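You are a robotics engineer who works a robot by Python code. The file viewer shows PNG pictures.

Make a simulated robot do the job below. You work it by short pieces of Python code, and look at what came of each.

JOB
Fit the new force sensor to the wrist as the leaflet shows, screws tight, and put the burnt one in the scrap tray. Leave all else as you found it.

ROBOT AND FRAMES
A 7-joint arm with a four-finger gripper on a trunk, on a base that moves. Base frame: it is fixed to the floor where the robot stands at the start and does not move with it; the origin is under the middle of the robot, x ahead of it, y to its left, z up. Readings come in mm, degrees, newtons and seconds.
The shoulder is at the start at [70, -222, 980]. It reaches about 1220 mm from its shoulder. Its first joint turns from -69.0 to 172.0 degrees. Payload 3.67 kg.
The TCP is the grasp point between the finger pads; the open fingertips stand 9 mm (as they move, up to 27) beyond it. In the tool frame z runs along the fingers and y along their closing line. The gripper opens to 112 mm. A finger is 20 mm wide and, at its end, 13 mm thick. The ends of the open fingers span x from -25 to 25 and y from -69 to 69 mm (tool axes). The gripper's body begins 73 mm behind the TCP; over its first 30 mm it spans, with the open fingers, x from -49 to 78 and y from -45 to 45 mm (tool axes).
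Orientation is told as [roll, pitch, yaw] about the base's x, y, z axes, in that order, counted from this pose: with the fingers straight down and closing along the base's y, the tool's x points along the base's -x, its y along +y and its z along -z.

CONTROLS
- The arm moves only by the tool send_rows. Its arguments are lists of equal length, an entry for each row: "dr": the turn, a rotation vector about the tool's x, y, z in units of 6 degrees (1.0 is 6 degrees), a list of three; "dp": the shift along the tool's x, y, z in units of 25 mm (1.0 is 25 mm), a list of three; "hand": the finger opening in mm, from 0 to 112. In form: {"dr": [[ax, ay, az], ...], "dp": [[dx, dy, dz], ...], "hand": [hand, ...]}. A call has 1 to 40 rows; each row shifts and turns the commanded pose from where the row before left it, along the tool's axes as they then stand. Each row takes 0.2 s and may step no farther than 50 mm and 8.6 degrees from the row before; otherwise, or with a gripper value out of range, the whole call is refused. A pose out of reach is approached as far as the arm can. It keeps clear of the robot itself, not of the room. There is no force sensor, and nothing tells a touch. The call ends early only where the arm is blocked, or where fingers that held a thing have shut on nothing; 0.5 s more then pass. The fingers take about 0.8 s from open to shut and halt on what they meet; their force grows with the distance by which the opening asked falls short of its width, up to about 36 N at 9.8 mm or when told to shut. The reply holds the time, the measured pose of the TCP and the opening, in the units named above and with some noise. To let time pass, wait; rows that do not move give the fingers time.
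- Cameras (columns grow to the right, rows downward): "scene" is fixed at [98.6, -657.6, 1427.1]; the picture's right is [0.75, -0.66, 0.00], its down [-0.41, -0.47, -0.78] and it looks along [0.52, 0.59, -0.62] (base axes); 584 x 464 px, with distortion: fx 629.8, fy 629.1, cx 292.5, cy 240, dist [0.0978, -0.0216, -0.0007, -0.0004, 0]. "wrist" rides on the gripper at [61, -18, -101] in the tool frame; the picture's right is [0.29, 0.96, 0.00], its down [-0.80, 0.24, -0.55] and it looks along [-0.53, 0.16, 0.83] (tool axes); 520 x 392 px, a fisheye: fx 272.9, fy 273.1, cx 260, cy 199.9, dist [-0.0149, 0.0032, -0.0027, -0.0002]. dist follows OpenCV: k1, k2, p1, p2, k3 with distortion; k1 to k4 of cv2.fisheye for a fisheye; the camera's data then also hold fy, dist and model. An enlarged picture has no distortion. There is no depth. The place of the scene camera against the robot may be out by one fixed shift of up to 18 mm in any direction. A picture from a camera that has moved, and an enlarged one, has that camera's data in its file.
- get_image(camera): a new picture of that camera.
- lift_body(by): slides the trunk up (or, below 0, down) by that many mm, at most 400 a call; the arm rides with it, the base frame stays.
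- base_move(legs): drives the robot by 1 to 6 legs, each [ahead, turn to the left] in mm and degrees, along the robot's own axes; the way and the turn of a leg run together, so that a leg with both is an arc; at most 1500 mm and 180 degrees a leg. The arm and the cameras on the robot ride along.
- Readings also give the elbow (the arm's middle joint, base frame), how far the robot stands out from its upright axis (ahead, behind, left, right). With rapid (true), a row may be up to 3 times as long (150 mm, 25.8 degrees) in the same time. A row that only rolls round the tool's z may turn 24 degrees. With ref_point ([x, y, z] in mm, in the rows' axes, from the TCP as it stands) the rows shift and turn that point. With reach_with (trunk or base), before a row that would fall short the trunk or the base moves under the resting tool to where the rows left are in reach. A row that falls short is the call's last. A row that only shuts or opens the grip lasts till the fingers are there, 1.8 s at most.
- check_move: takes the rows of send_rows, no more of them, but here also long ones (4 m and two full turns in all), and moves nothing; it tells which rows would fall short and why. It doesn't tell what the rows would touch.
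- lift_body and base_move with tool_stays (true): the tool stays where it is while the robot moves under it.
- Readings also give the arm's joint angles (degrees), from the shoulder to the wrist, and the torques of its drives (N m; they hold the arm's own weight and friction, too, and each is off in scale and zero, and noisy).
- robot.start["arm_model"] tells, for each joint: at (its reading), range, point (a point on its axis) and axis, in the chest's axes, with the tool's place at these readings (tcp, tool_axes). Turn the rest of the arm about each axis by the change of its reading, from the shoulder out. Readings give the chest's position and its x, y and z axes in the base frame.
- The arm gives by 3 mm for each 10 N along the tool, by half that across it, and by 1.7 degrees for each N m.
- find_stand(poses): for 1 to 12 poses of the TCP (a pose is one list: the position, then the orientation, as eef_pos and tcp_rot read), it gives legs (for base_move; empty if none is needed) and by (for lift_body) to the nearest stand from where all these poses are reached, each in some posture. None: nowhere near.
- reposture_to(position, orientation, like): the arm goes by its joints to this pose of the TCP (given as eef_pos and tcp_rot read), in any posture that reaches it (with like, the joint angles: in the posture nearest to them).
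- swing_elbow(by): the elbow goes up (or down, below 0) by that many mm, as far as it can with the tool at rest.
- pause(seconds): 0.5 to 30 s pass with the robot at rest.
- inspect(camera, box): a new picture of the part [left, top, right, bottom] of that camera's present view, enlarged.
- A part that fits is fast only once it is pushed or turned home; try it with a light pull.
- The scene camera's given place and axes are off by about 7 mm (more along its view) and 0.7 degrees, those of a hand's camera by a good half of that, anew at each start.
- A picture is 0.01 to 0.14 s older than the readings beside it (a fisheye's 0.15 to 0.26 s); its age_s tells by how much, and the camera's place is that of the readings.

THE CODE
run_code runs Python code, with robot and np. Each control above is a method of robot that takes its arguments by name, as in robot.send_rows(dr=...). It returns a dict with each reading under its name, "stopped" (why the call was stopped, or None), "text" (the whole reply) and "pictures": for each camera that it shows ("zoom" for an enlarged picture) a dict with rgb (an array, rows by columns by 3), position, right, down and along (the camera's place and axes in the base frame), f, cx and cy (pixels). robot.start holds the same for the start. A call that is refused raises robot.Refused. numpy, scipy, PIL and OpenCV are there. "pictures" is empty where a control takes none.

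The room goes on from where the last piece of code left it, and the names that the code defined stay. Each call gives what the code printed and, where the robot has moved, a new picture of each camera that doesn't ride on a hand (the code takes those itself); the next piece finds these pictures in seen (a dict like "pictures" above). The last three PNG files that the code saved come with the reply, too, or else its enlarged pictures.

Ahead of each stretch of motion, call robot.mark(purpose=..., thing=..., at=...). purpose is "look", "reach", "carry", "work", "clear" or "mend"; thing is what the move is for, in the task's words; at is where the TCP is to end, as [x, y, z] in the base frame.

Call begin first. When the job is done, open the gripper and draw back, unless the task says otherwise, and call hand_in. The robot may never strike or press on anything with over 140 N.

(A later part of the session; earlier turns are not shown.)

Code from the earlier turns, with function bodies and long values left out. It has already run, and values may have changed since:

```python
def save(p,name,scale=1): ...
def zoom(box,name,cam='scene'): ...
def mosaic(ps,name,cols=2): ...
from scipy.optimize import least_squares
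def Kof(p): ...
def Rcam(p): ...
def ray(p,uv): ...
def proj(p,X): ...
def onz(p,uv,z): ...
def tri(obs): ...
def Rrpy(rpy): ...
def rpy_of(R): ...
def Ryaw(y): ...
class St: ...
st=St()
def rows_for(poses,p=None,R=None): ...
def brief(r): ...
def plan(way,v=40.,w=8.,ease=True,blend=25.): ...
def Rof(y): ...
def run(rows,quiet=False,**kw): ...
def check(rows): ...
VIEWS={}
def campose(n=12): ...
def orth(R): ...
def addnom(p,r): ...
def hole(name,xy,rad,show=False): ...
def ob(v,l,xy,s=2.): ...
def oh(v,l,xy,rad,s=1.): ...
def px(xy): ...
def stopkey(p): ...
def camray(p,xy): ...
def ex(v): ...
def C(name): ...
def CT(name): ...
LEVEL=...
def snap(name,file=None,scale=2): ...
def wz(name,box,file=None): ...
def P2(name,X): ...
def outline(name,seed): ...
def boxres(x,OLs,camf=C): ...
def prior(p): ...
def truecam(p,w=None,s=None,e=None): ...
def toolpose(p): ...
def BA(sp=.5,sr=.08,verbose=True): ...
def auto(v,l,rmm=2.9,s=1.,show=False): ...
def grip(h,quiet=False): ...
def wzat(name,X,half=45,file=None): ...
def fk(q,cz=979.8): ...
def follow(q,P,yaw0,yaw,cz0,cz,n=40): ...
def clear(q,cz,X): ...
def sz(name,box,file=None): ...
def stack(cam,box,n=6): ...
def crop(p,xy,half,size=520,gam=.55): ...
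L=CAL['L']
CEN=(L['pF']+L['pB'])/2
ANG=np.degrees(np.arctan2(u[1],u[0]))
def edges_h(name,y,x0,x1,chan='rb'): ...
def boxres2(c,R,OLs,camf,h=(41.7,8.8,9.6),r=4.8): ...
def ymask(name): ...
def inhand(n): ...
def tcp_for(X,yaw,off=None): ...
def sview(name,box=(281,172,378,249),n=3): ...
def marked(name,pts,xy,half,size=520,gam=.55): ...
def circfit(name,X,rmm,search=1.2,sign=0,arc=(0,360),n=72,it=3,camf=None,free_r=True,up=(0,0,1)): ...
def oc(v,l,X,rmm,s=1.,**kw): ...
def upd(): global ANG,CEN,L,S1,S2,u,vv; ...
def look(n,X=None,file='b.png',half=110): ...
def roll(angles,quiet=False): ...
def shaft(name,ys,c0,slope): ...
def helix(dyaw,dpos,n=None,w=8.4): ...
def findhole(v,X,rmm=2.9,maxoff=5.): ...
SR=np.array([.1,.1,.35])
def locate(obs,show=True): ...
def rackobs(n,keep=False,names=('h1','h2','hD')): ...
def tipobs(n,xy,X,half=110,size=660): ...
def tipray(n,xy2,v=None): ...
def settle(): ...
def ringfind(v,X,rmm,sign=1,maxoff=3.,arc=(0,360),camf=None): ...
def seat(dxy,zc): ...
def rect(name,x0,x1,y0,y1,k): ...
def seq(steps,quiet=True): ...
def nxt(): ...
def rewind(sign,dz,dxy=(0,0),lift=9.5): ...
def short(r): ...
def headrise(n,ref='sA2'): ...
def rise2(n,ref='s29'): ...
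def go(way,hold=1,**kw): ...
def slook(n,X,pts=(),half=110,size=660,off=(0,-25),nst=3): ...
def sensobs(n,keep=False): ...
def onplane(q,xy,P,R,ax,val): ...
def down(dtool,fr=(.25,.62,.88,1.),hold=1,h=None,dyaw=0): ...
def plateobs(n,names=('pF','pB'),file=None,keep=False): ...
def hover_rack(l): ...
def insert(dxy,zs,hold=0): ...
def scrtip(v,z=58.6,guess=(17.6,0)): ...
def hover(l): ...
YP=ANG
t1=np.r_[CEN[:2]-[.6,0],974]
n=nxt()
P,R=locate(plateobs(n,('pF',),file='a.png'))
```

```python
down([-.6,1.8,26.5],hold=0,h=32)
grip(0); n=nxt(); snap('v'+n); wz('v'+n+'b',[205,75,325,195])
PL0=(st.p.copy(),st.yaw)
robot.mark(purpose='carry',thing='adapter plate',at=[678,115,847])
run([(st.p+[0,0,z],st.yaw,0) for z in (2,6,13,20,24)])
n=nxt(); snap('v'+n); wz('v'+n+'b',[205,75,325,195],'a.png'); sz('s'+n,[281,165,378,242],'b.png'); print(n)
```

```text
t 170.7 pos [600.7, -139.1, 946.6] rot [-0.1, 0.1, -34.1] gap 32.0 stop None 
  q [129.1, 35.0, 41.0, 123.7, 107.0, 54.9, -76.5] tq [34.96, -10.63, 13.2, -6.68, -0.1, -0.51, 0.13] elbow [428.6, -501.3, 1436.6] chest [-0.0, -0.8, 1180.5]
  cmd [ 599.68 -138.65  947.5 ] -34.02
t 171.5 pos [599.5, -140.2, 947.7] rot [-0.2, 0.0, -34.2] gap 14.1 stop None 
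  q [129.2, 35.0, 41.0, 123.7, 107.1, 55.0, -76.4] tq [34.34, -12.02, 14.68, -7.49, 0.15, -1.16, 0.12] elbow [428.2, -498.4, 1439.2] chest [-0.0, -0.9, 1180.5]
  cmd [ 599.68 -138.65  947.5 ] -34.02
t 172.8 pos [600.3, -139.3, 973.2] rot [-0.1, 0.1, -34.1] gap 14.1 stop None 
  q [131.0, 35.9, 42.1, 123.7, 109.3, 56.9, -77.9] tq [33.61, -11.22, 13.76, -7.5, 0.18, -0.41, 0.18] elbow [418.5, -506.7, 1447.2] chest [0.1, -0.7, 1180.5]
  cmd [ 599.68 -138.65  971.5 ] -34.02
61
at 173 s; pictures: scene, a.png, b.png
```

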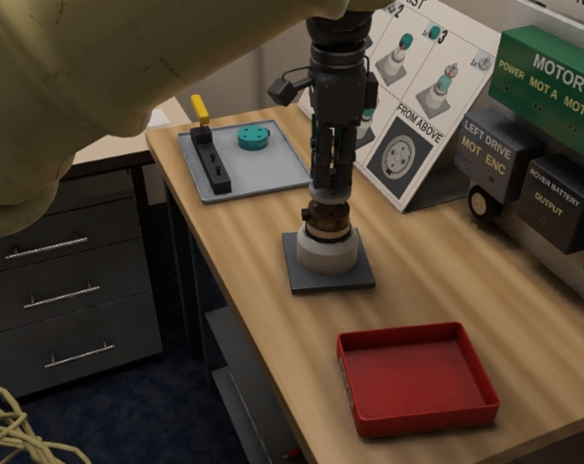

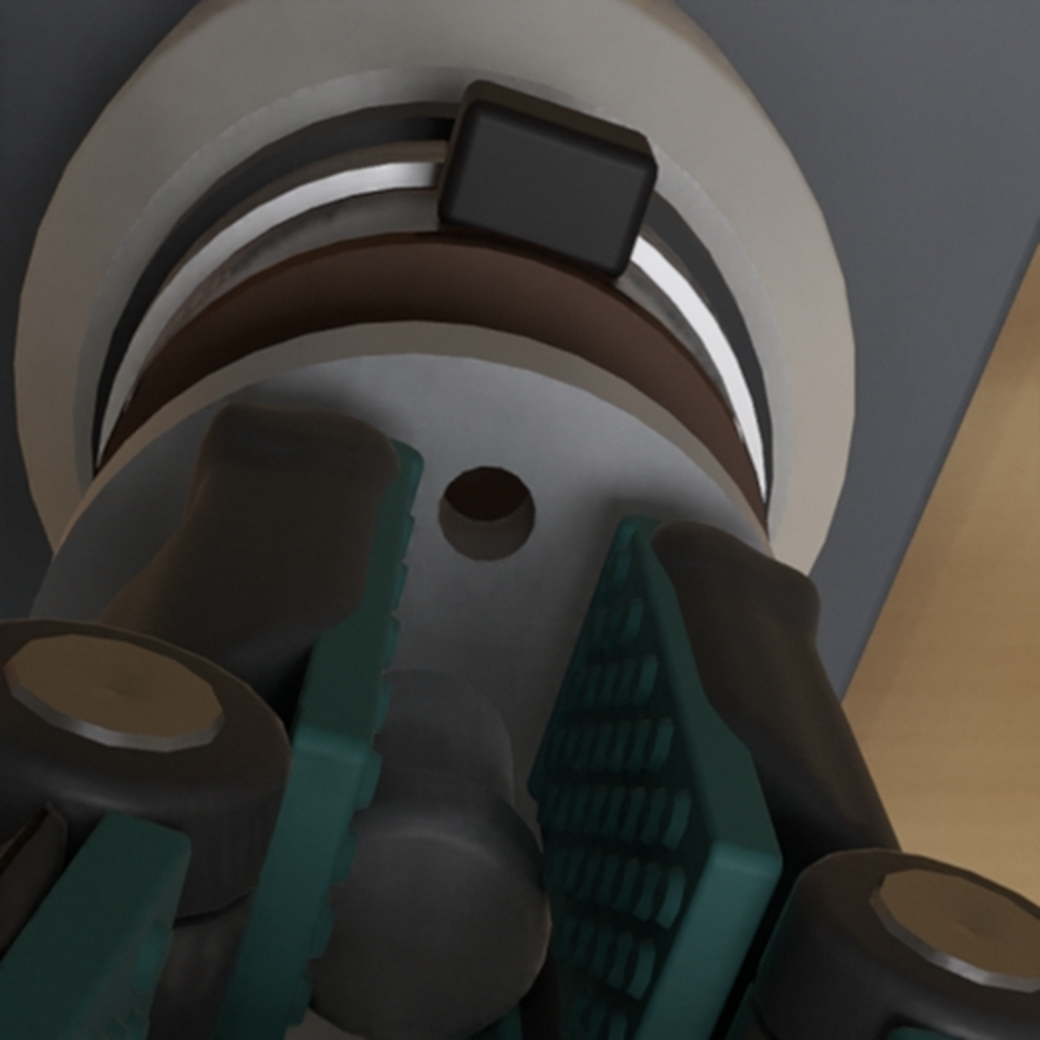

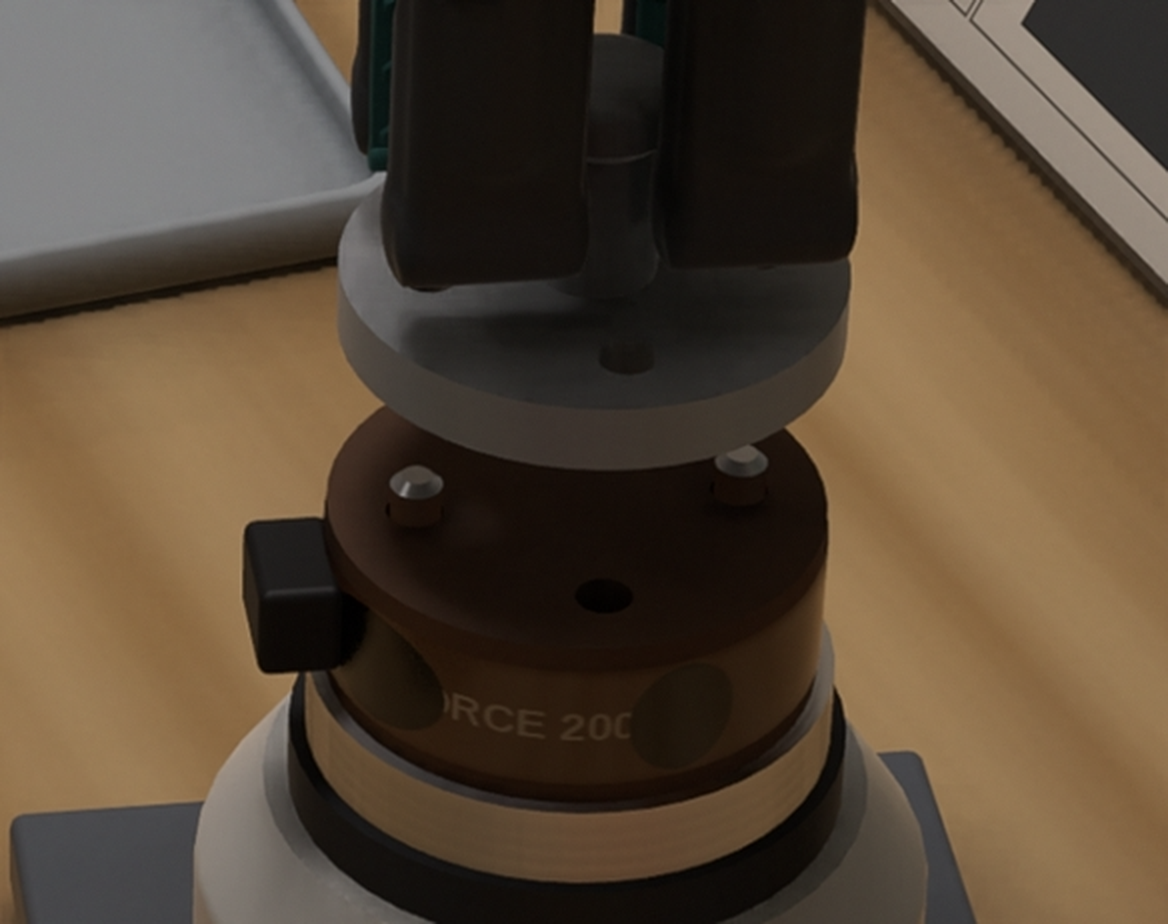

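```python
t=np.array([678,115,847.3])
go([(st.p+[12,45,4],None,None),(t+[0,0,70],None,None),(t+[0,0,3],None,None)],v=34,blend=30,hold=0)
run([(t,st.yaw,0)]); PL1=(st.p.copy(),st.yaw)
robot.mark(purpose='clear',thing='adapter plate',at=(t+[0,0,50]).tolist())
grip(34,True); n=nxt(); a=slook(n,t-[0,0,37],half=300)
t1=np.r_[CEN[:2]-[.3,-.5],945]
robot.mark(purpose='reach',thing='burnt sensor',at=[float(t1[0]),float(t1[1]),909.])
go([(st.p+[0,0,55],None,40),(t1+[22,70,16],YP,80),(t1+[0,0,12],YP,80),(t1,YP,80)],v=34,blend=22,hold=3)
n=nxt(); snap('v'+n,'b.png'); wzat('v'+n+'b',CEN-[0,0,8],55,'a.png'); print(n)
mosaic([a,slook(n,CEN-[0,0,8],half=330)],'c.png')
```

```text
t 175.7 pos [678.4, 115.1, 850.7] rot [0.1, 0.2, -34.1] gap 14.1 stop None 
  q [113.2, 6.2, 49.0, 99.5, 112.1, 51.1, -69.2] tq [44.67, 1.17, 14.23, -7.51, -0.04, -0.55, 0.15] elbow [561.0, -250.3, 1363.0] chest [-0.9, -0.2, 1179.8]
  cmd [678.  115.  850.3] -34.02
t 176.3 pos [678.7, 114.3, 848.4] rot [0.0, 0.2, -34.1] gap 14.1 stop None 
  q [113.0, 6.1, 48.9, 99.3, 112.0, 51.0, -69.2] tq [44.62, 2.38, 13.96, -7.75, -0.03, -0.56, 0.22] elbow [557.9, -250.4, 1361.9] chest [-1.0, -0.1, 1179.8]
  cmd [678.  115.  847.3] -34.02
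t 180.0 pos [597.3, -141.4, 945.0] rot [-0.1, 0.0, -34.0] gap 79.7 stop None 
  q [129.8, 34.6, 40.1, 124.1, 107.0, 54.1, -76.4] tq [34.5, -10.81, 13.55, -6.83, 0.15, -0.29, 0.22] elbow [424.1, -499.9, 1441.4] chest [-0.8, -0.2, 1179.3]
  cmd [ 598.48 -139.31  945.  ] -34.02
63
at 180 s; pictures: scene, b.png, a.png, c.png
```

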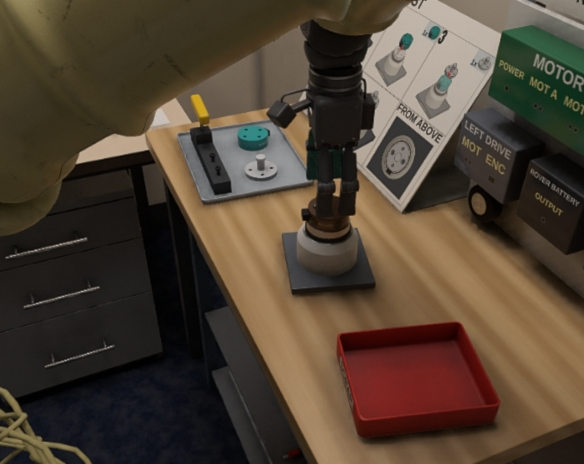

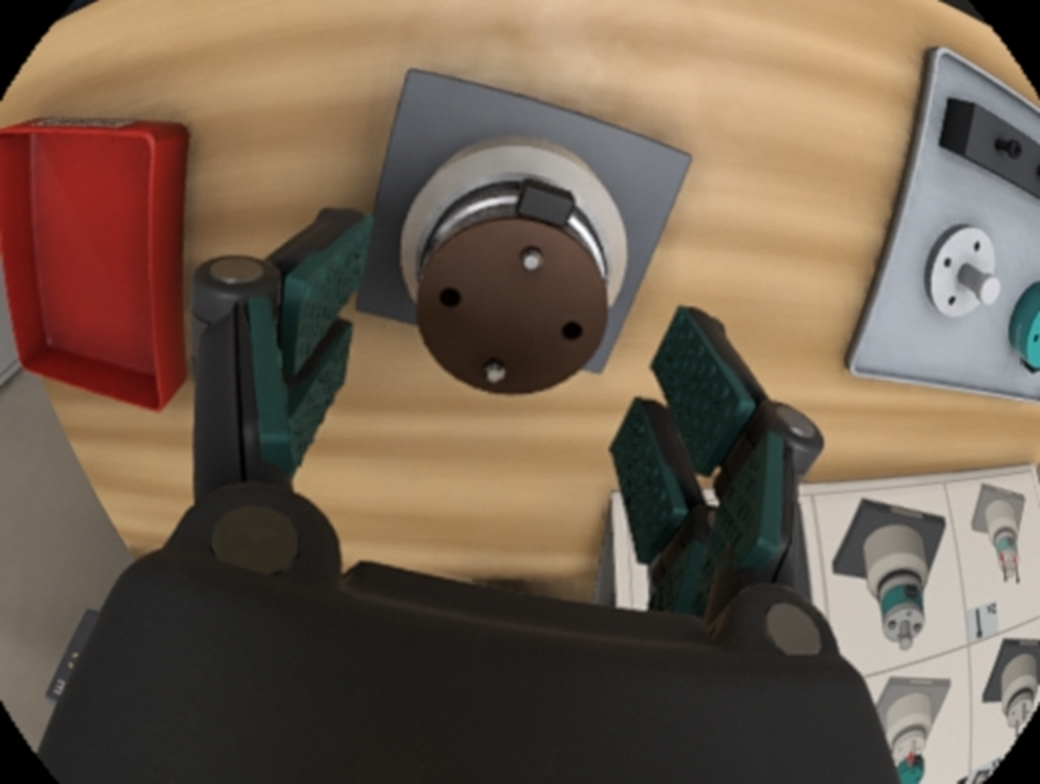

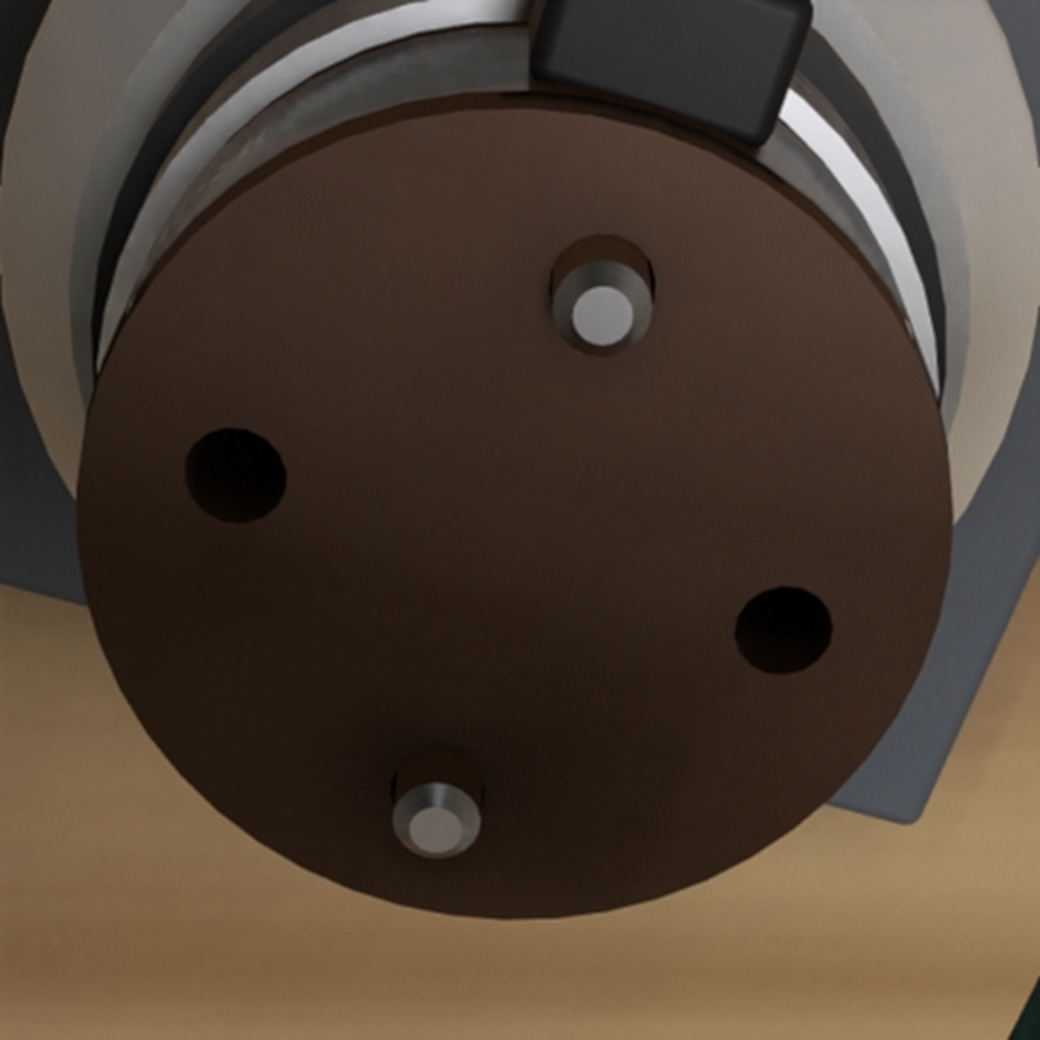

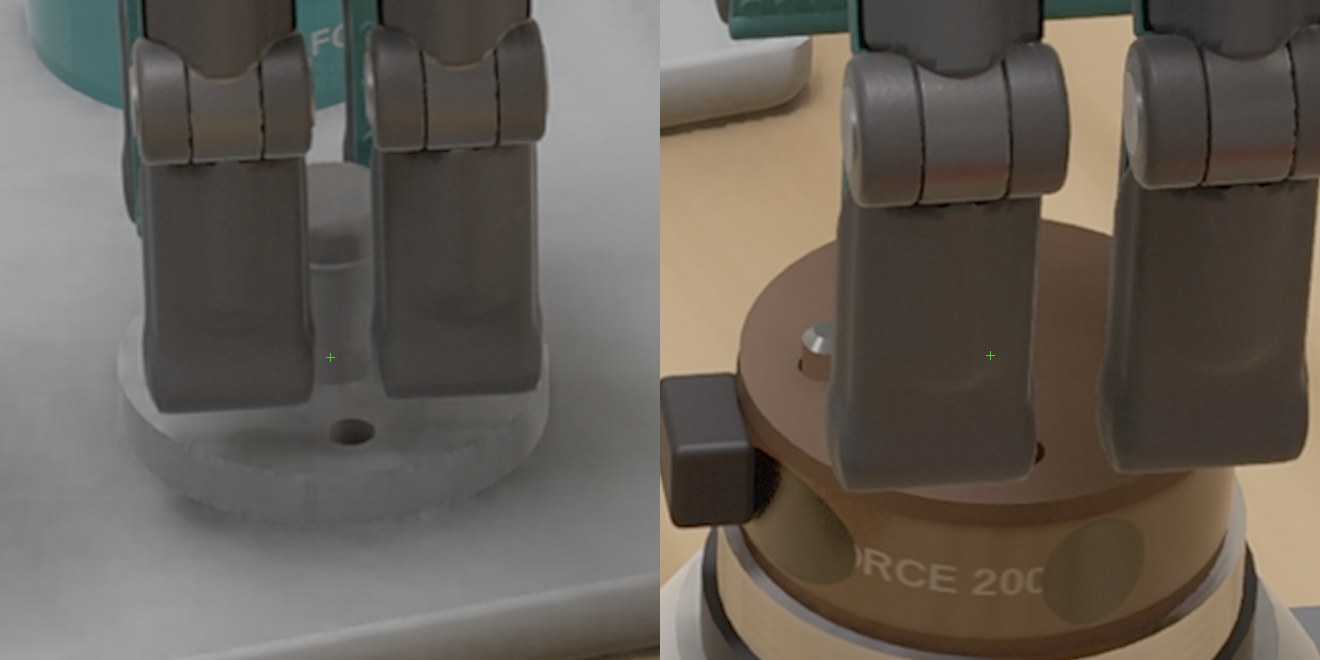

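```python
ob('s61','qF',(416.5,475.5),2);ob('s61','qB',(741.5,453.5),2)
for v in ('v63b','v45b','v46b','v53b','v54b','v7s','v14b','v59b'):
    for l,k in (('qF','pF'),('qB','pB')):
        if (v,l) in (('v14b','qF'),('v59b','qB')): continue
        c=ringfind(v,L[k]-[0,0,2.5],1.85,sign=-1); print(v,l,c[:3])
        if c[2]<.05 and abs(c[1]-1.85)<.15: ob(v,l,c[3],1.)
c=ringfind('v59b',L['pF'],3.27); ob('v59b','pF',c[3],1.5)
LEVEL.append(['qF','qB'])
wz('v63c',[170,25,355,200],'a.png')
BA(sr=SR,verbose=['qF','qB','pF','pB','nO','nP','nL','nR']); upd()
P,R=toolpose('v63b'); PIN=(L['qF']+L['qB'])/2; print(PIN,R.T@(PIN-P),np.degrees(np.arctan2(*(L['qB']-L['qF'])[1::-1])),rpy_of(R))
print(onz(C('S0'),px([(680,672),(917,648),(997,803),(718,843)]),830))
print(tri([(C('S0'),px((680,672))),(C('v63'),px((150,135)))]),tri([(C('S0'),px((917,648))),(C('v63'),px((160,407)))]))
```

```text
v63b qF (array([ 583.69, -129.87,  907.72]), np.float64(1.8291495215326035), 0.018208867576155363)
v63b qB (array([ 615.03, -150.94,  907.73]), np.float64(1.821730453382419), 0.029364788431547773)
v45b qF (array([ 583.06, -129.1 ,  907.72]), np.float64(1.8551992429068196), 0.01877116700378645)
v45b qB (array([ 614.5 , -150.29,  907.73]), np.float64(1.8523327417061417), 0.031425807230472946)
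v46b qF (array([ 583.07, -129.07,  907.72]), np.float64(1.8535771979774027), 0.01692598448629723)
v46b qB (array([ 614.49, -150.28,  907.73]), np.float64(1.840112946532547), 0.01941444990778085)
v53b qF (array([ 583.26, -129.46,  907.72]), np.float64(1.8867248540173611), 0.02627092212325266)
v53b qB (array([ 614.71, -150.54,  907.73]), np.float64(1.8022654837152579), 0.02499864568605692)
v54b qF (array([ 583.2 , -129.47,  907.72]), np.float64(1.8681602801886705), 0.025390468424015378)
v54b qB (array([ 615.01, -150.05,  907.73]), np.float64(2.269016754208183), 0.10428010414753652)
v7s qF (array([ 583.01, -129.04,  907.72]), np.float64(1.8441966561623317), 0.04888883379248932)
v7s qB (array([ 614.61, -150.25,  907.73]), np.float64(1.8462936795323577), 0.0330700081119637)
v14b qB (array([ 614.62, -150.52,  907.73]), np.float64(1.8880392016117895), 0.028902479770692713)
v59b qF (array([ 583.09, -129.29,  907.72]), np.float64(1.8553141039732925), 0.029256085663863507)
cost 49.3 n 141 w [ 3.19  1.85 -4.31 -0.14  0.06 -0.33] +- [0.34 0.24 0.69 0.06 0.08 0.1 ] 
s [ -5.86  11.94 -17.31  -0.01  -0.44  -0.7 ] +- [1.74 1.1  2.06 0.09 0.09 0.1 ] g [24.8   4.93 34.77 22.38]
v1a rd [ 0.05 -0.32 -0.09] [ 0.02 -0.02 -0.07] cam [-0.45  0.69  0.03] [-0.05 -0.01 -0.03] cmd [ 1.25  0.28 -1.19] [-0.04  0.1  -0.07]
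v2b rd [ 0.94 -1.09  0.37] [ 0.02  0.05 -0.35] cam [ 0.56  1.16 -0.68] [-0.   -0.02 -0.31] cmd [ 1.04 -0.29 -0.43] [ 0.09 -0.3  -0.25]
v4b rd [ 0.29 -1.07  0.64] [ 0.03 -0.07 -0.14] cam [-1.07  0.76  0.29] [-0.05  0.01 -0.19] cmd [-0.56 -0.84  0.5 ] [-0.01 -0.16 -0.15]
v6b rd [-0.69 -0.17 -0.93] [ 0.04  0.01 -0.04] cam [-1.04  0.65  0.5 ] [ 0.01  0.22 -0.15] cmd [-0.74 -0.53 -0.66] [-0.   -0.08 -0.05]
v7a rd [0.47 0.08 0.25] [-0.1  -0.07 -0.06] cam [-0.34  2.03 -0.63] [ 0.17  0.05 -0.12] cmd [-0.53  0.98  0.55] [ 0.    0.21 -0.16]
v8b rd [ 0.59  0.4  -0.11] [-0.04 -0.01 -0.1 ] cam [-1.3   3.07  0.25] [ 0.1   0.05 -0.06] cmd [-1.49 -0.23 -0.12] [ 0.19 -0.04 -0.1 ]
v11b rd [ 0.06 -0.05  0.18] [ 0.09 -0.03  0.76] cam [0.72 0.14 0.29] [ 0.06 -0.15  0.81] cmd [-2.08  0.22 -5.23] [0.13 0.79 0.96]
v14r rd [ 0.54 -1.36 -0.14] [-0.17  0.04 -0.14] cam [ 0.1   1.38 -0.54] [ 0.02 -0.1  -0.21] cmd [-1.18  0.54 -0.45] [-0.13 -0.24 -0.14]
v44n rd [-0.23 -0.15  0.34] [ 0.09 -0.06 -0.03] cam [ 0.47  1.28 -0.29] [-0.07  0.03 -0.01] cmd [-0.75  0.2  -0.62] [-0.1   0.02 -0.04]
v45b rd [ 0.5  -1.22 -0.06] [ 0.02 -0.11  0.02] cam [-0.15  1.94  0.44] [-0.01  0.15 -0.07] cmd [0.34 1.06 1.74] [ 0.05 -0.25  0.1 ]
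v46b rd [-1.28 -0.83 -0.21] [ 0.   -0.07  0.04] cam [-2.39  1.6   0.83] [0.02 0.15 0.01] cmd [-0.33  0.03  0.79] [ 0.03 -0.2   0.11]
v53b rd [-0.02 -1.79 -0.74] [ 0.    0.03 -0.15] cam [ 0.81 -0.58  0.46] [-0.08 -0.1  -0.21] cmd [-0.73  0.67 -0.64] [ 0.09 -0.18  0.05]
v54b rd [-1.87 -0.4  -0.81] [-0.01  0.06 -0.26] cam [0.88 0.66 0.88] [ 0.01 -0.07 -0.14] cmd [ 0.16  1.14 -1.21] [ 0.08 -0.15 -0.06]
v63b rd [ 0.51 -0.04 -0.39] [0.09 0.01 0.01] cam [ 0.37 -1.05  0.5 ] [-0.14 -0.03  0.02] cmd [ 1.68  2.05 -0.39] [ 0.17 -0.04 -0.01]
v59b rd [ 0.52 -0.66 -0.35] [ 0.03 -0.02  0.02] cam [-0.1  -0.01  0.74] [-0.09 -0.01  0.02] cmd [0.59 1.33 0.75] [ 0.06 -0.16  0.11]
nO [712.3  204.74 824.97] [0.32 0.31 0.79]
nP [750.19 206.55 825.01] [0.37 0.34 0.79]
nR [732.14 186.72 824.98] [0.34 0.32 0.78]
nL [730.35 224.57 824.98] [0.35 0.32 0.8 ]
pF [ 583.17 -129.29  910.58] [0.2 0.2 0.7]
pB [ 614.72 -150.55  910.56] [0.21 0.21 0.7 ]
qF [ 583.25 -129.36  907.52] [0.2 0.2 0.7]
qB [ 614.77 -150.55  907.51] [0.22 0.21 0.7 ]
[ 598.95 -139.92  910.57] -33.968017780067
[ 599.01 -139.96  907.52] [-1.01  2.51 37.86] -33.906270250626385 [ -0.16  -0.06 -34.01]
[[ 491.54 -277.    830.  ]
 [ 619.88 -358.74  830.  ]
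 [ 557.39 -460.27  830.  ]
 [ 420.34 -379.44  830.  ]]
(array([ 488.39, -278.29,  832.82]), [1.26, 1.26]) (array([ 617.26, -359.85,  832.22]), [0.46, 0.46])
at 180 s; pictures: a.png
```

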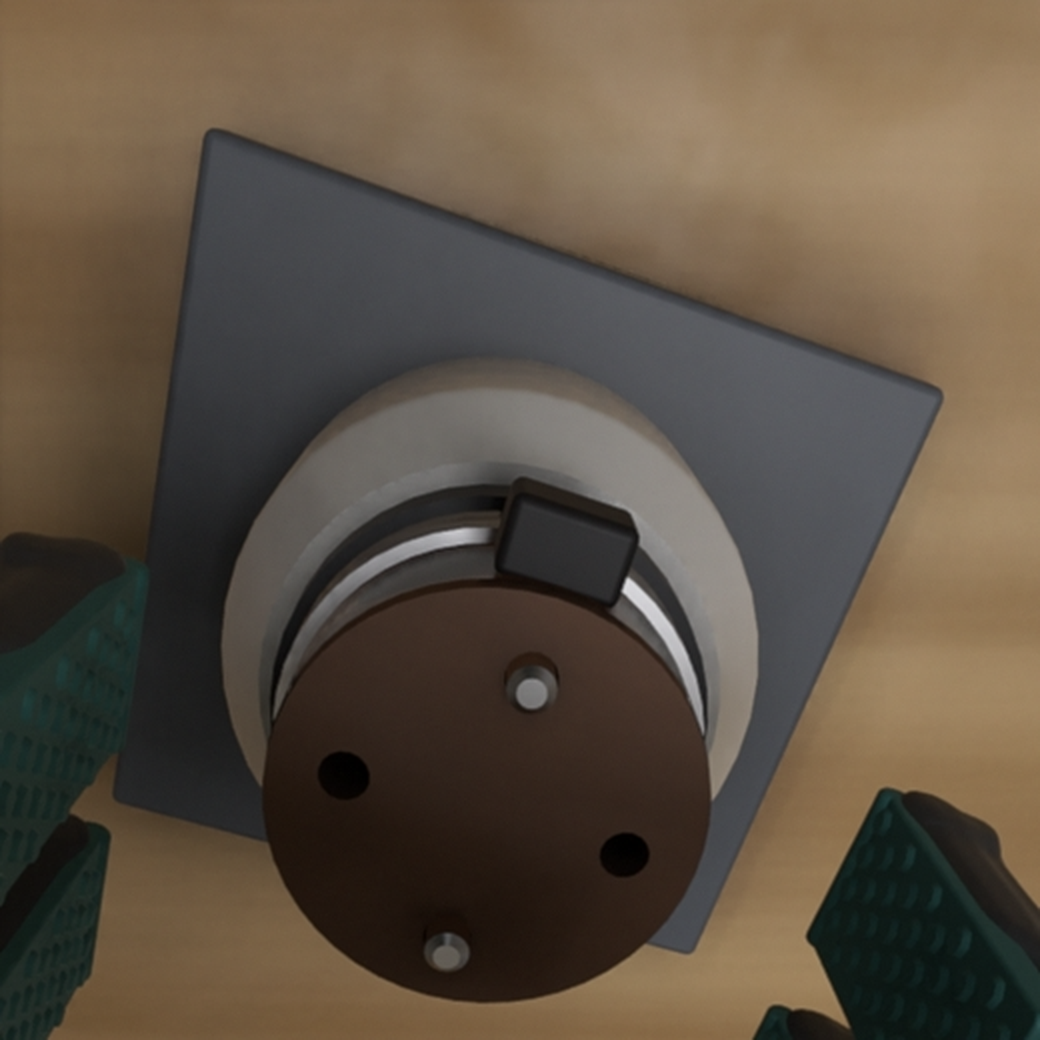

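```python
def pinobs(n,names=('qF','qB'),file=None,keep=False):
    wzat('v'+n+'b',PIN,62,file); obs=[]
    for l in names:
        c=ringfind('v'+n+'b',L[l],1.85,sign=-1)
        if abs(c[1]-1.85)<.15 and c[2]<.06:
            obs.append(('v'+n+'b',L[l],c[3],.05))
            if keep: ob('v'+n+'b',l,c[3],1)
        else: print('bad',l,c)
    return obs
down([-.5,1.3,36],hold=2,h=72)
n=nxt(); snap('v'+n); P,R=locate(pinobs(n,keep=True)); h=R.T@(PIN-P); print(n,h,P-st.p)
assert np.hypot(*h[:2])<3
t=st.p+st.R@[h[0],h[1],0]
run([(t,st.yaw,64),(t,st.yaw,50)])
n=nxt(); snap('v'+n); P,R=locate(pinobs(n,keep=True)); h=R.T@(PIN-P); print(n,h,P-st.p); SEN0=(st.p.copy(),st.yaw)
robot.mark(purpose='carry',thing='burnt sensor',at=[521,-369,832])
run([(st.p+[0,0,z],st.yaw,50) for z in (2,6,12,19,26,33,40,44)])
n=nxt(); snap('v'+n,'a.png'); sz('s'+n,[281,172,378,249],'b.png'); print(n)
```

```text
t 181.4 pos [599.1, -139.8, 907.9] rot [-0.1, 0.0, -34.0] gap 71.7 stop None 
  q [126.7, 33.3, 38.8, 123.6, 103.7, 51.5, -74.4] tq [35.64, -9.83, 12.96, -5.5, 0.13, -0.44, 0.15] elbow [446.4, -487.4, 1425.3] chest [-1.1, -0.4, 1179.3]
  cmd [ 599.62 -138.51  909.  ] -34.02
locate [-0.57  0.88 -0.39 -0.   -0.   -0.04] cost 1.6 n 2
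64 [-1.   -0.8   0.69] [-1.   -0.23 -0.8 ]
t 182.1 pos [599.7, -140.3, 910.5] rot [-0.2, 0.0, -34.0] gap 56.8 stop None 
  q [126.7, 33.5, 38.7, 123.6, 103.7, 51.5, -74.6] tq [35.39, -9.68, 13.02, -5.93, -0.05, -0.4, 0.15] elbow [442.2, -489.8, 1425.7] chest [-1.0, -0.3, 1179.3]
  cmd [ 600.   -139.73  909.  ] -34.02
locate [-0.56 -0.32 -1.08  0.01  0.02  0.01] cost 2.0 n 2
65 [0.05 0.47 1.34] [-1.22 -0.65 -0.14]
t 184.0 pos [598.3, -141.6, 953.9] rot [-0.1, 0.0, -34.0] gap 56.8 stop None 
  q [130.3, 35.0, 40.7, 123.9, 107.8, 55.1, -77.1] tq [34.24, -10.96, 13.78, -6.98, 0.15, -0.4, 0.05] elbow [423.9, -504.4, 1445.2] chest [-1.0, -0.5, 1179.3]
  cmd [ 600.   -139.73  953.  ] -34.02
66
at 184 s; pictures: scene, a.png, b.png
```

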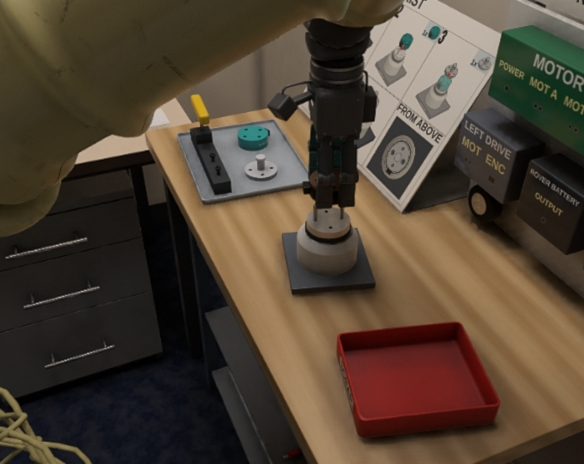

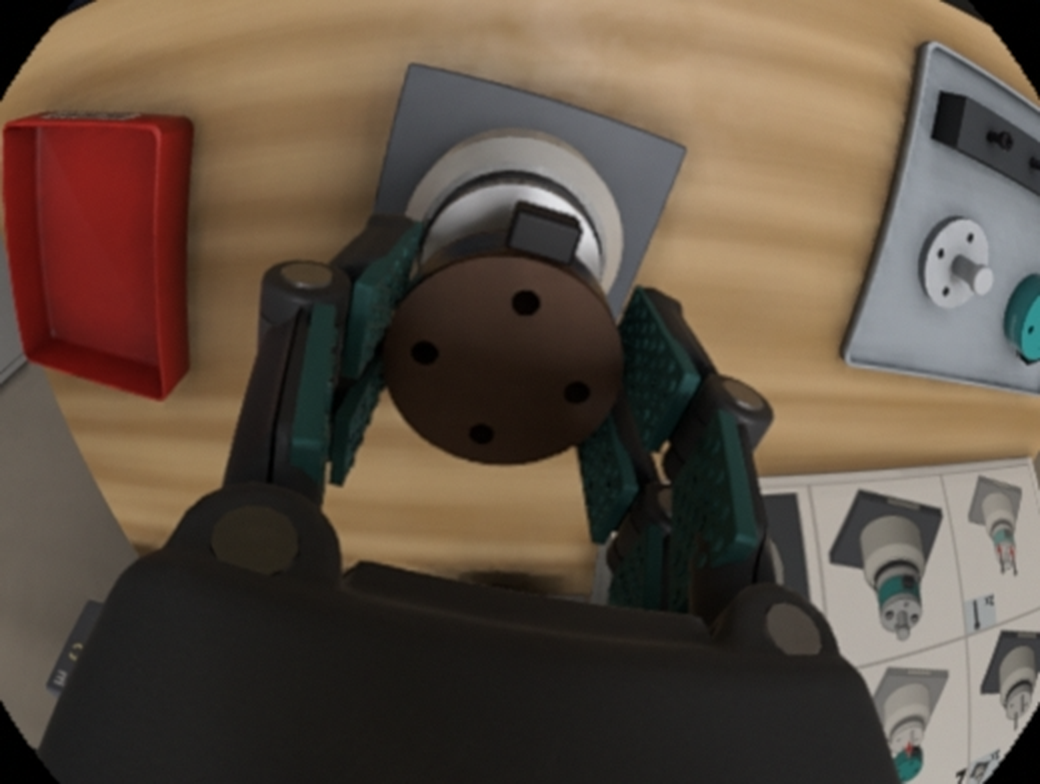

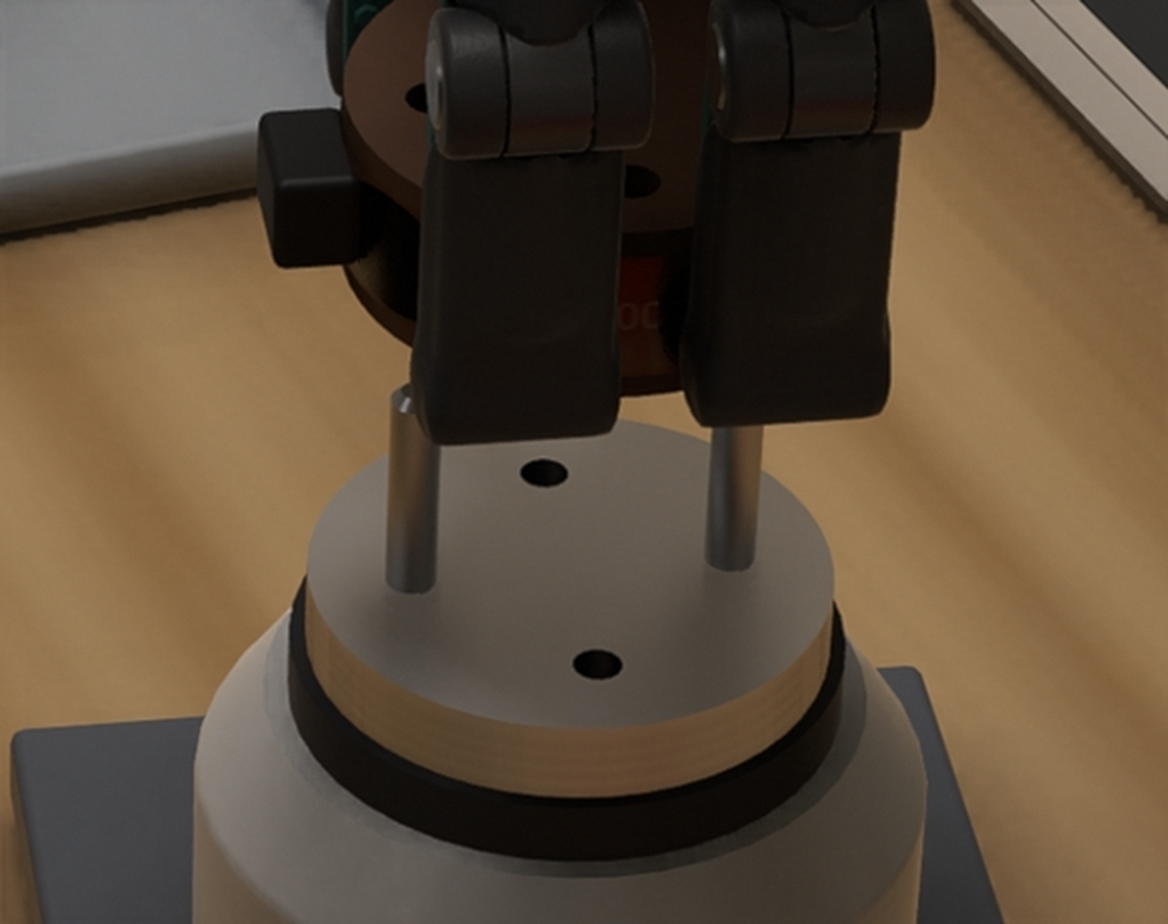

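```python
q0=np.array(st.last['joint angles'])
for y in (-34,-122):
    q=follow(q0,[521,-369,832],st.yaw,y,1180,1180); print(y,np.round(q),clear(q,1180,[521,-369,810]))
q2=follow(q,[731,205,832],-122,-177,1180,1180); print(np.round(q2),clear(q2,1180,[731,205,820]))
wz('v66b',[165,90,335,240],'b.png')
for n_,xy in (('v8',(1010,80)),('v8',(900,470)),('v8',(810,610)),('v7',(1035,190)),('v7',(790,580))): print(n_,[onz(C(n_),px(xy),z) for z in (0,)])
wz('v66l',[0,60,130,330],'a.png');
```

```text
-34 [135.  60.  17. 130.  87.  53. -89.] (array([ 49., 118.]), array([ 282., -668., 1345.]))
-122 [138.  54.  11. 130.  89.  45.  -1.] (array([ 93., 145.]), array([ 305., -636., 1390.]))
[109.  -4.  49.  83. 120.  53.  67.] (array([140., 203.]), array([ 566., -156., 1326.]))
v8 [array([  527.89, -1488.14,     0.  ])]
v8 [array([ -704.82, -1113.83,     0.  ])]
v8 [array([-1422.49,  -826.54,     0.  ])]
v7 [array([  555.76, -1588.64,     0.  ])]
v7 [array([ -980.58, -1031.62,     0.  ])]
at 184 s; pictures: b.png, a.png
```

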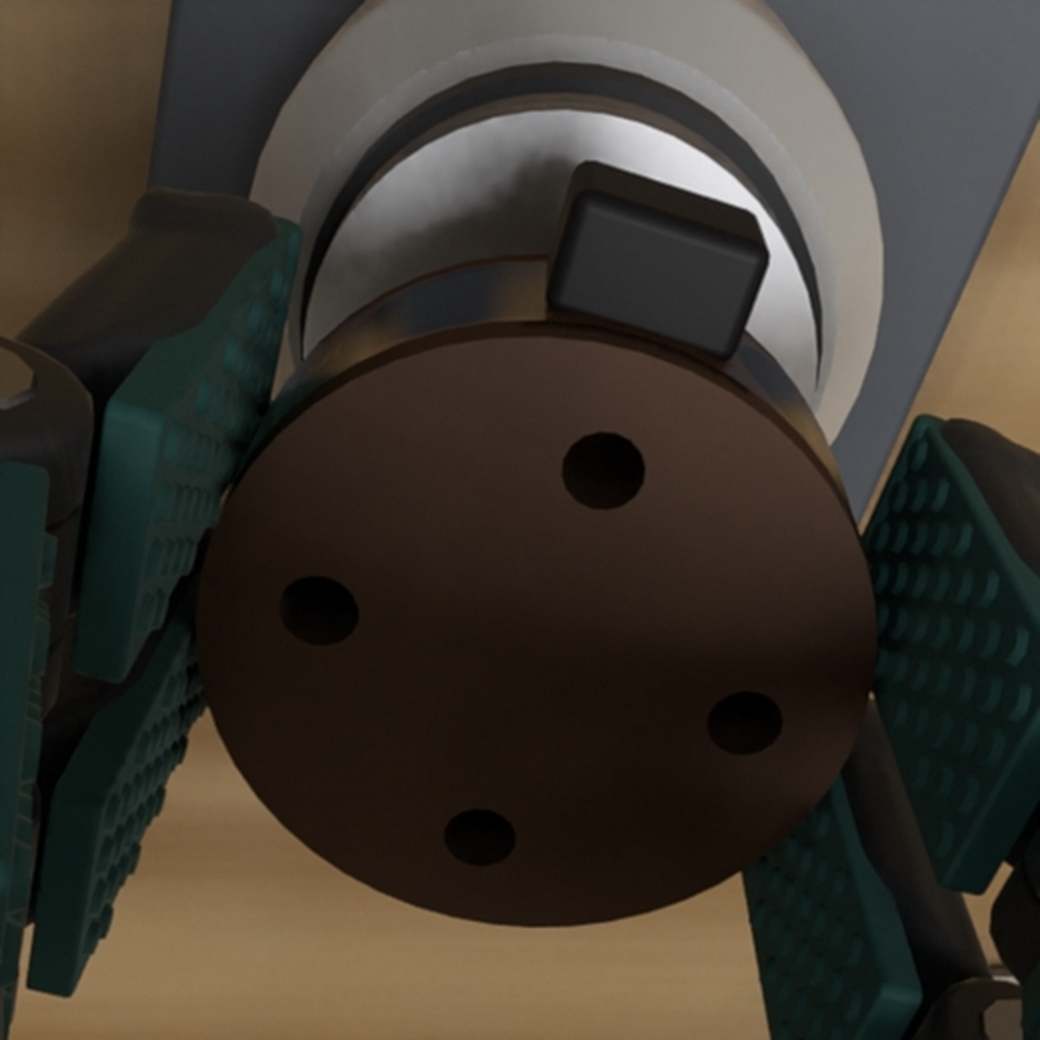

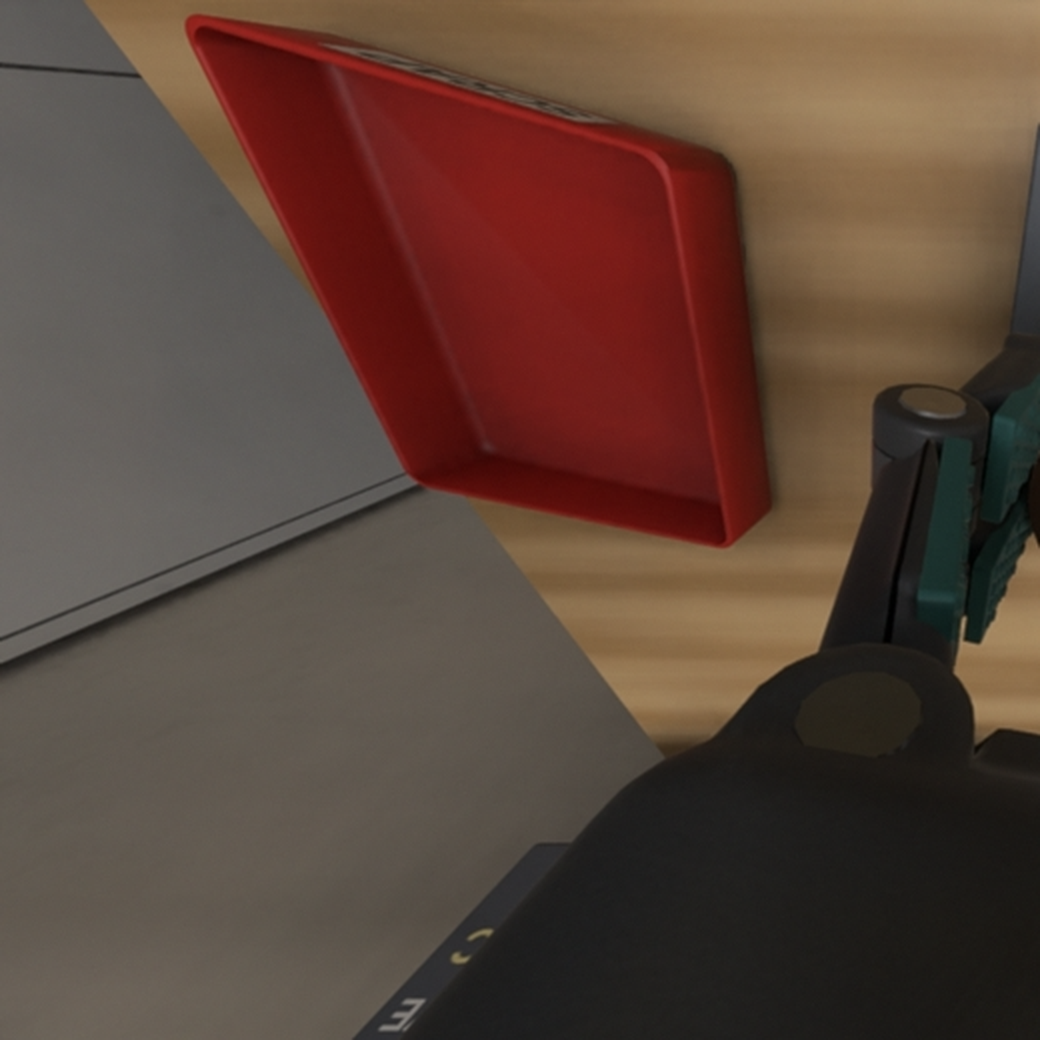

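```python
def holes_in_hand(v,z,guess=((19,0),(-19,0),(0,19),(0,-19)),rmm=3.27):
    obs=[]
    for g in guess:
        c=ringfind(v,np.array([g[0],g[1],z]),rmm,camf=CT); obs.append((g,c[3])); print('  ',c[:3])
    q=CT(v)
    def f(x): return np.r_[np.ravel([(proj(q,x[:3]+ex(x[3:])@[g[0],g[1],0])+.5)*2-xy for g,xy in obs])/.5,x[3:5]/.5]
    so=least_squares(f,[0,0,z,0,0,0]); print('in hand',so.x,round(so.cost,1)); return so.x
OLD=holes_in_hand('v66b',6.3)
t=np.array([521,-369,831.])
go([(st.p+[-12,-40,3],None,None),(t+[0,0,70],-122,None),(t+[0,0,4],None,None)],v=34,w=8.5,blend=30,hold=0)
run([(t,st.yaw,50)])
n=nxt(); snap('v'+n,'a.png');
```

```text
(array([18.71,  0.1 ,  6.3 ]), np.float64(3.23870274687748), 0.029943672439061153)
   (array([-19.21,   0.07,   6.3 ]), np.float64(3.262704574823808), 0.0334527375932967)
   (array([-0.35, 19.1 ,  6.3 ]), np.float64(3.26959852751425), 0.03802998275421787)
   (array([ -0.17, -18.87,   6.3 ]), np.float64(3.2559435544802198), 0.03834686821472122)
in hand [-0.36  0.12  6.49 -0.34  0.03  0.05] 0.3
t 187.6 pos [520.3, -370.8, 833.3] rot [0.1, 0.0, -122.2] gap 56.8 stop None 
  q [138.7, 54.2, 10.6, 130.0, 89.3, 46.1, -0.8] tq [26.48, -24.3, 11.86, -2.27, 0.09, -0.39, 0.1] elbow [299.2, -641.1, 1390.9] chest [-1.0, -0.7, 1180.1]
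  cmd [ 521. -369.  835.] -122.0
t 188.2 pos [520.6, -370.5, 831.9] rot [0.0, 0.0, -122.1] gap 56.8 stop None 
  q [138.2, 54.1, 10.7, 129.9, 88.9, 45.9, -0.6] tq [25.79, -23.72, 11.48, -2.74, -0.01, -0.62, 0.24] elbow [304.1, -638.7, 1386.6] chest [-1.0, -0.7, 1180.1]
  cmd [ 521. -369.  831.] -122.0
at 188 s; pictures: scene, a.png
```

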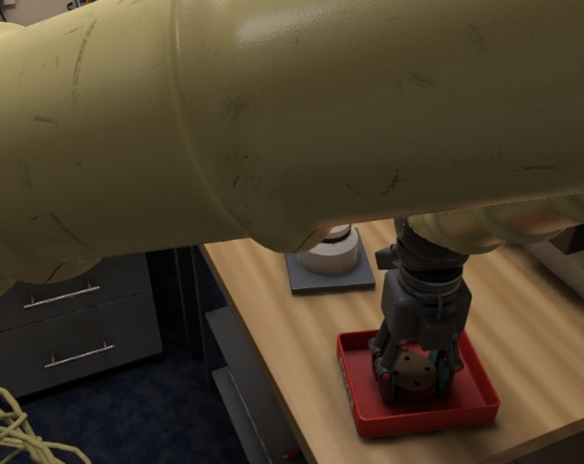

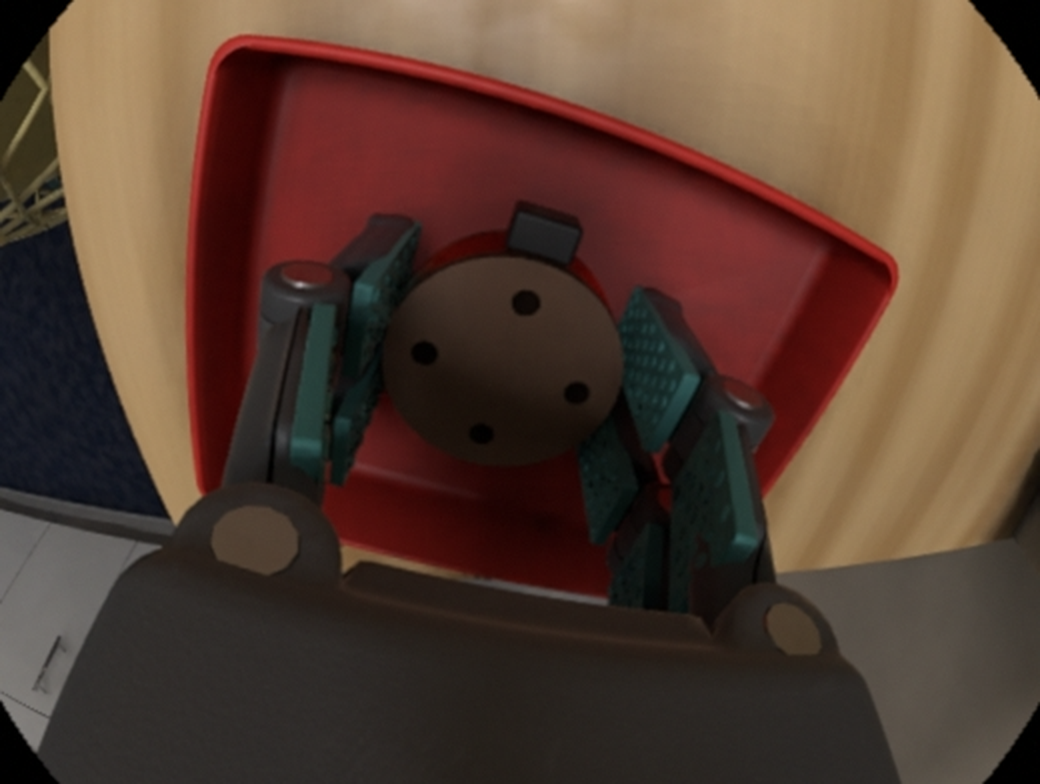

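```python
robot.mark(purpose='clear',thing='burnt sensor',at=(st.p+[0,0,60]).tolist())
grip(76,True)
NS=np.mean([L[k] for k in ('nO','nP','nL','nR')],0); e=L['nP']-L['nO']; YN=np.degrees(np.arctan2(e[1],e[0]))-180; print(NS,YN)
t1=np.r_[NS[:2]-[.6,0],862]
robot.mark(purpose='reach',thing='new force sensor',at=[float(t1[0]),float(t1[1]),831.5])
go([(st.p+[0,0,70],None,None),((560,-250,965),-135,None),((640,-40,965),-160,None),(t1+[0,0,70],YN,None),(t1,YN,None)],v=36,w=8.5,blend=35,hold=3)
n=nxt(); snap('v'+n,'a.png'); wzat('v'+n+'n',NS,62,'b.png'); obs=[]
for l in ('nO','nP','nL','nR'):
    c=ringfind('v'+n+'n',L[l],3.27); print(c[:3]); obs.append(('v'+n+'n',L[l],c[3],.06)); ob('v'+n+'n',l,c[3],1)
P,R=locate(obs); print(n,R.T@(NS-P),P-st.p,rpy_of(R)); sz('s'+n,[281,172,378,249],'c.png');
```

```text
[731.25 205.65 824.99] -177.2636741457284
t 194.0 pos [731.3, 203.3, 861.0] rot [0.1, -0.1, -177.4] gap 76.0 stop None 
  q [116.0, -8.0, 42.5, 84.1, 131.7, 49.1, 61.7] tq [45.08, 6.83, 10.03, -11.1, -0.07, -0.54, 0.16] elbow [540.2, -121.1, 1379.7] chest [-0.8, -0.1, 1179.9]
  cmd [730.65 205.65 862.  ] -177.26
(array([713.53, 204.47, 824.97]), np.float64(3.23196745390594), 0.03648253418963465)
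(array([751.21, 206.2 , 825.01]), np.float64(3.2521291651937925), 0.024966958845414222)
(array([731.49, 224.17, 824.98]), np.float64(3.254837091466882), 0.028892860184211777)
(array([733.24, 186.5 , 824.98]), np.float64(3.228252616505075), 0.03447990691329972)
locate [-0.81  0.39  0.67  0.    0.02  0.07] cost 1.7 n 4
68 [ 1.23 -0.99 37.19] [-0.51 -1.01  0.18] [   0.06   -0.1  -177.3 ]
at 194 s; pictures: scene, a.png, b.png, c.png
```

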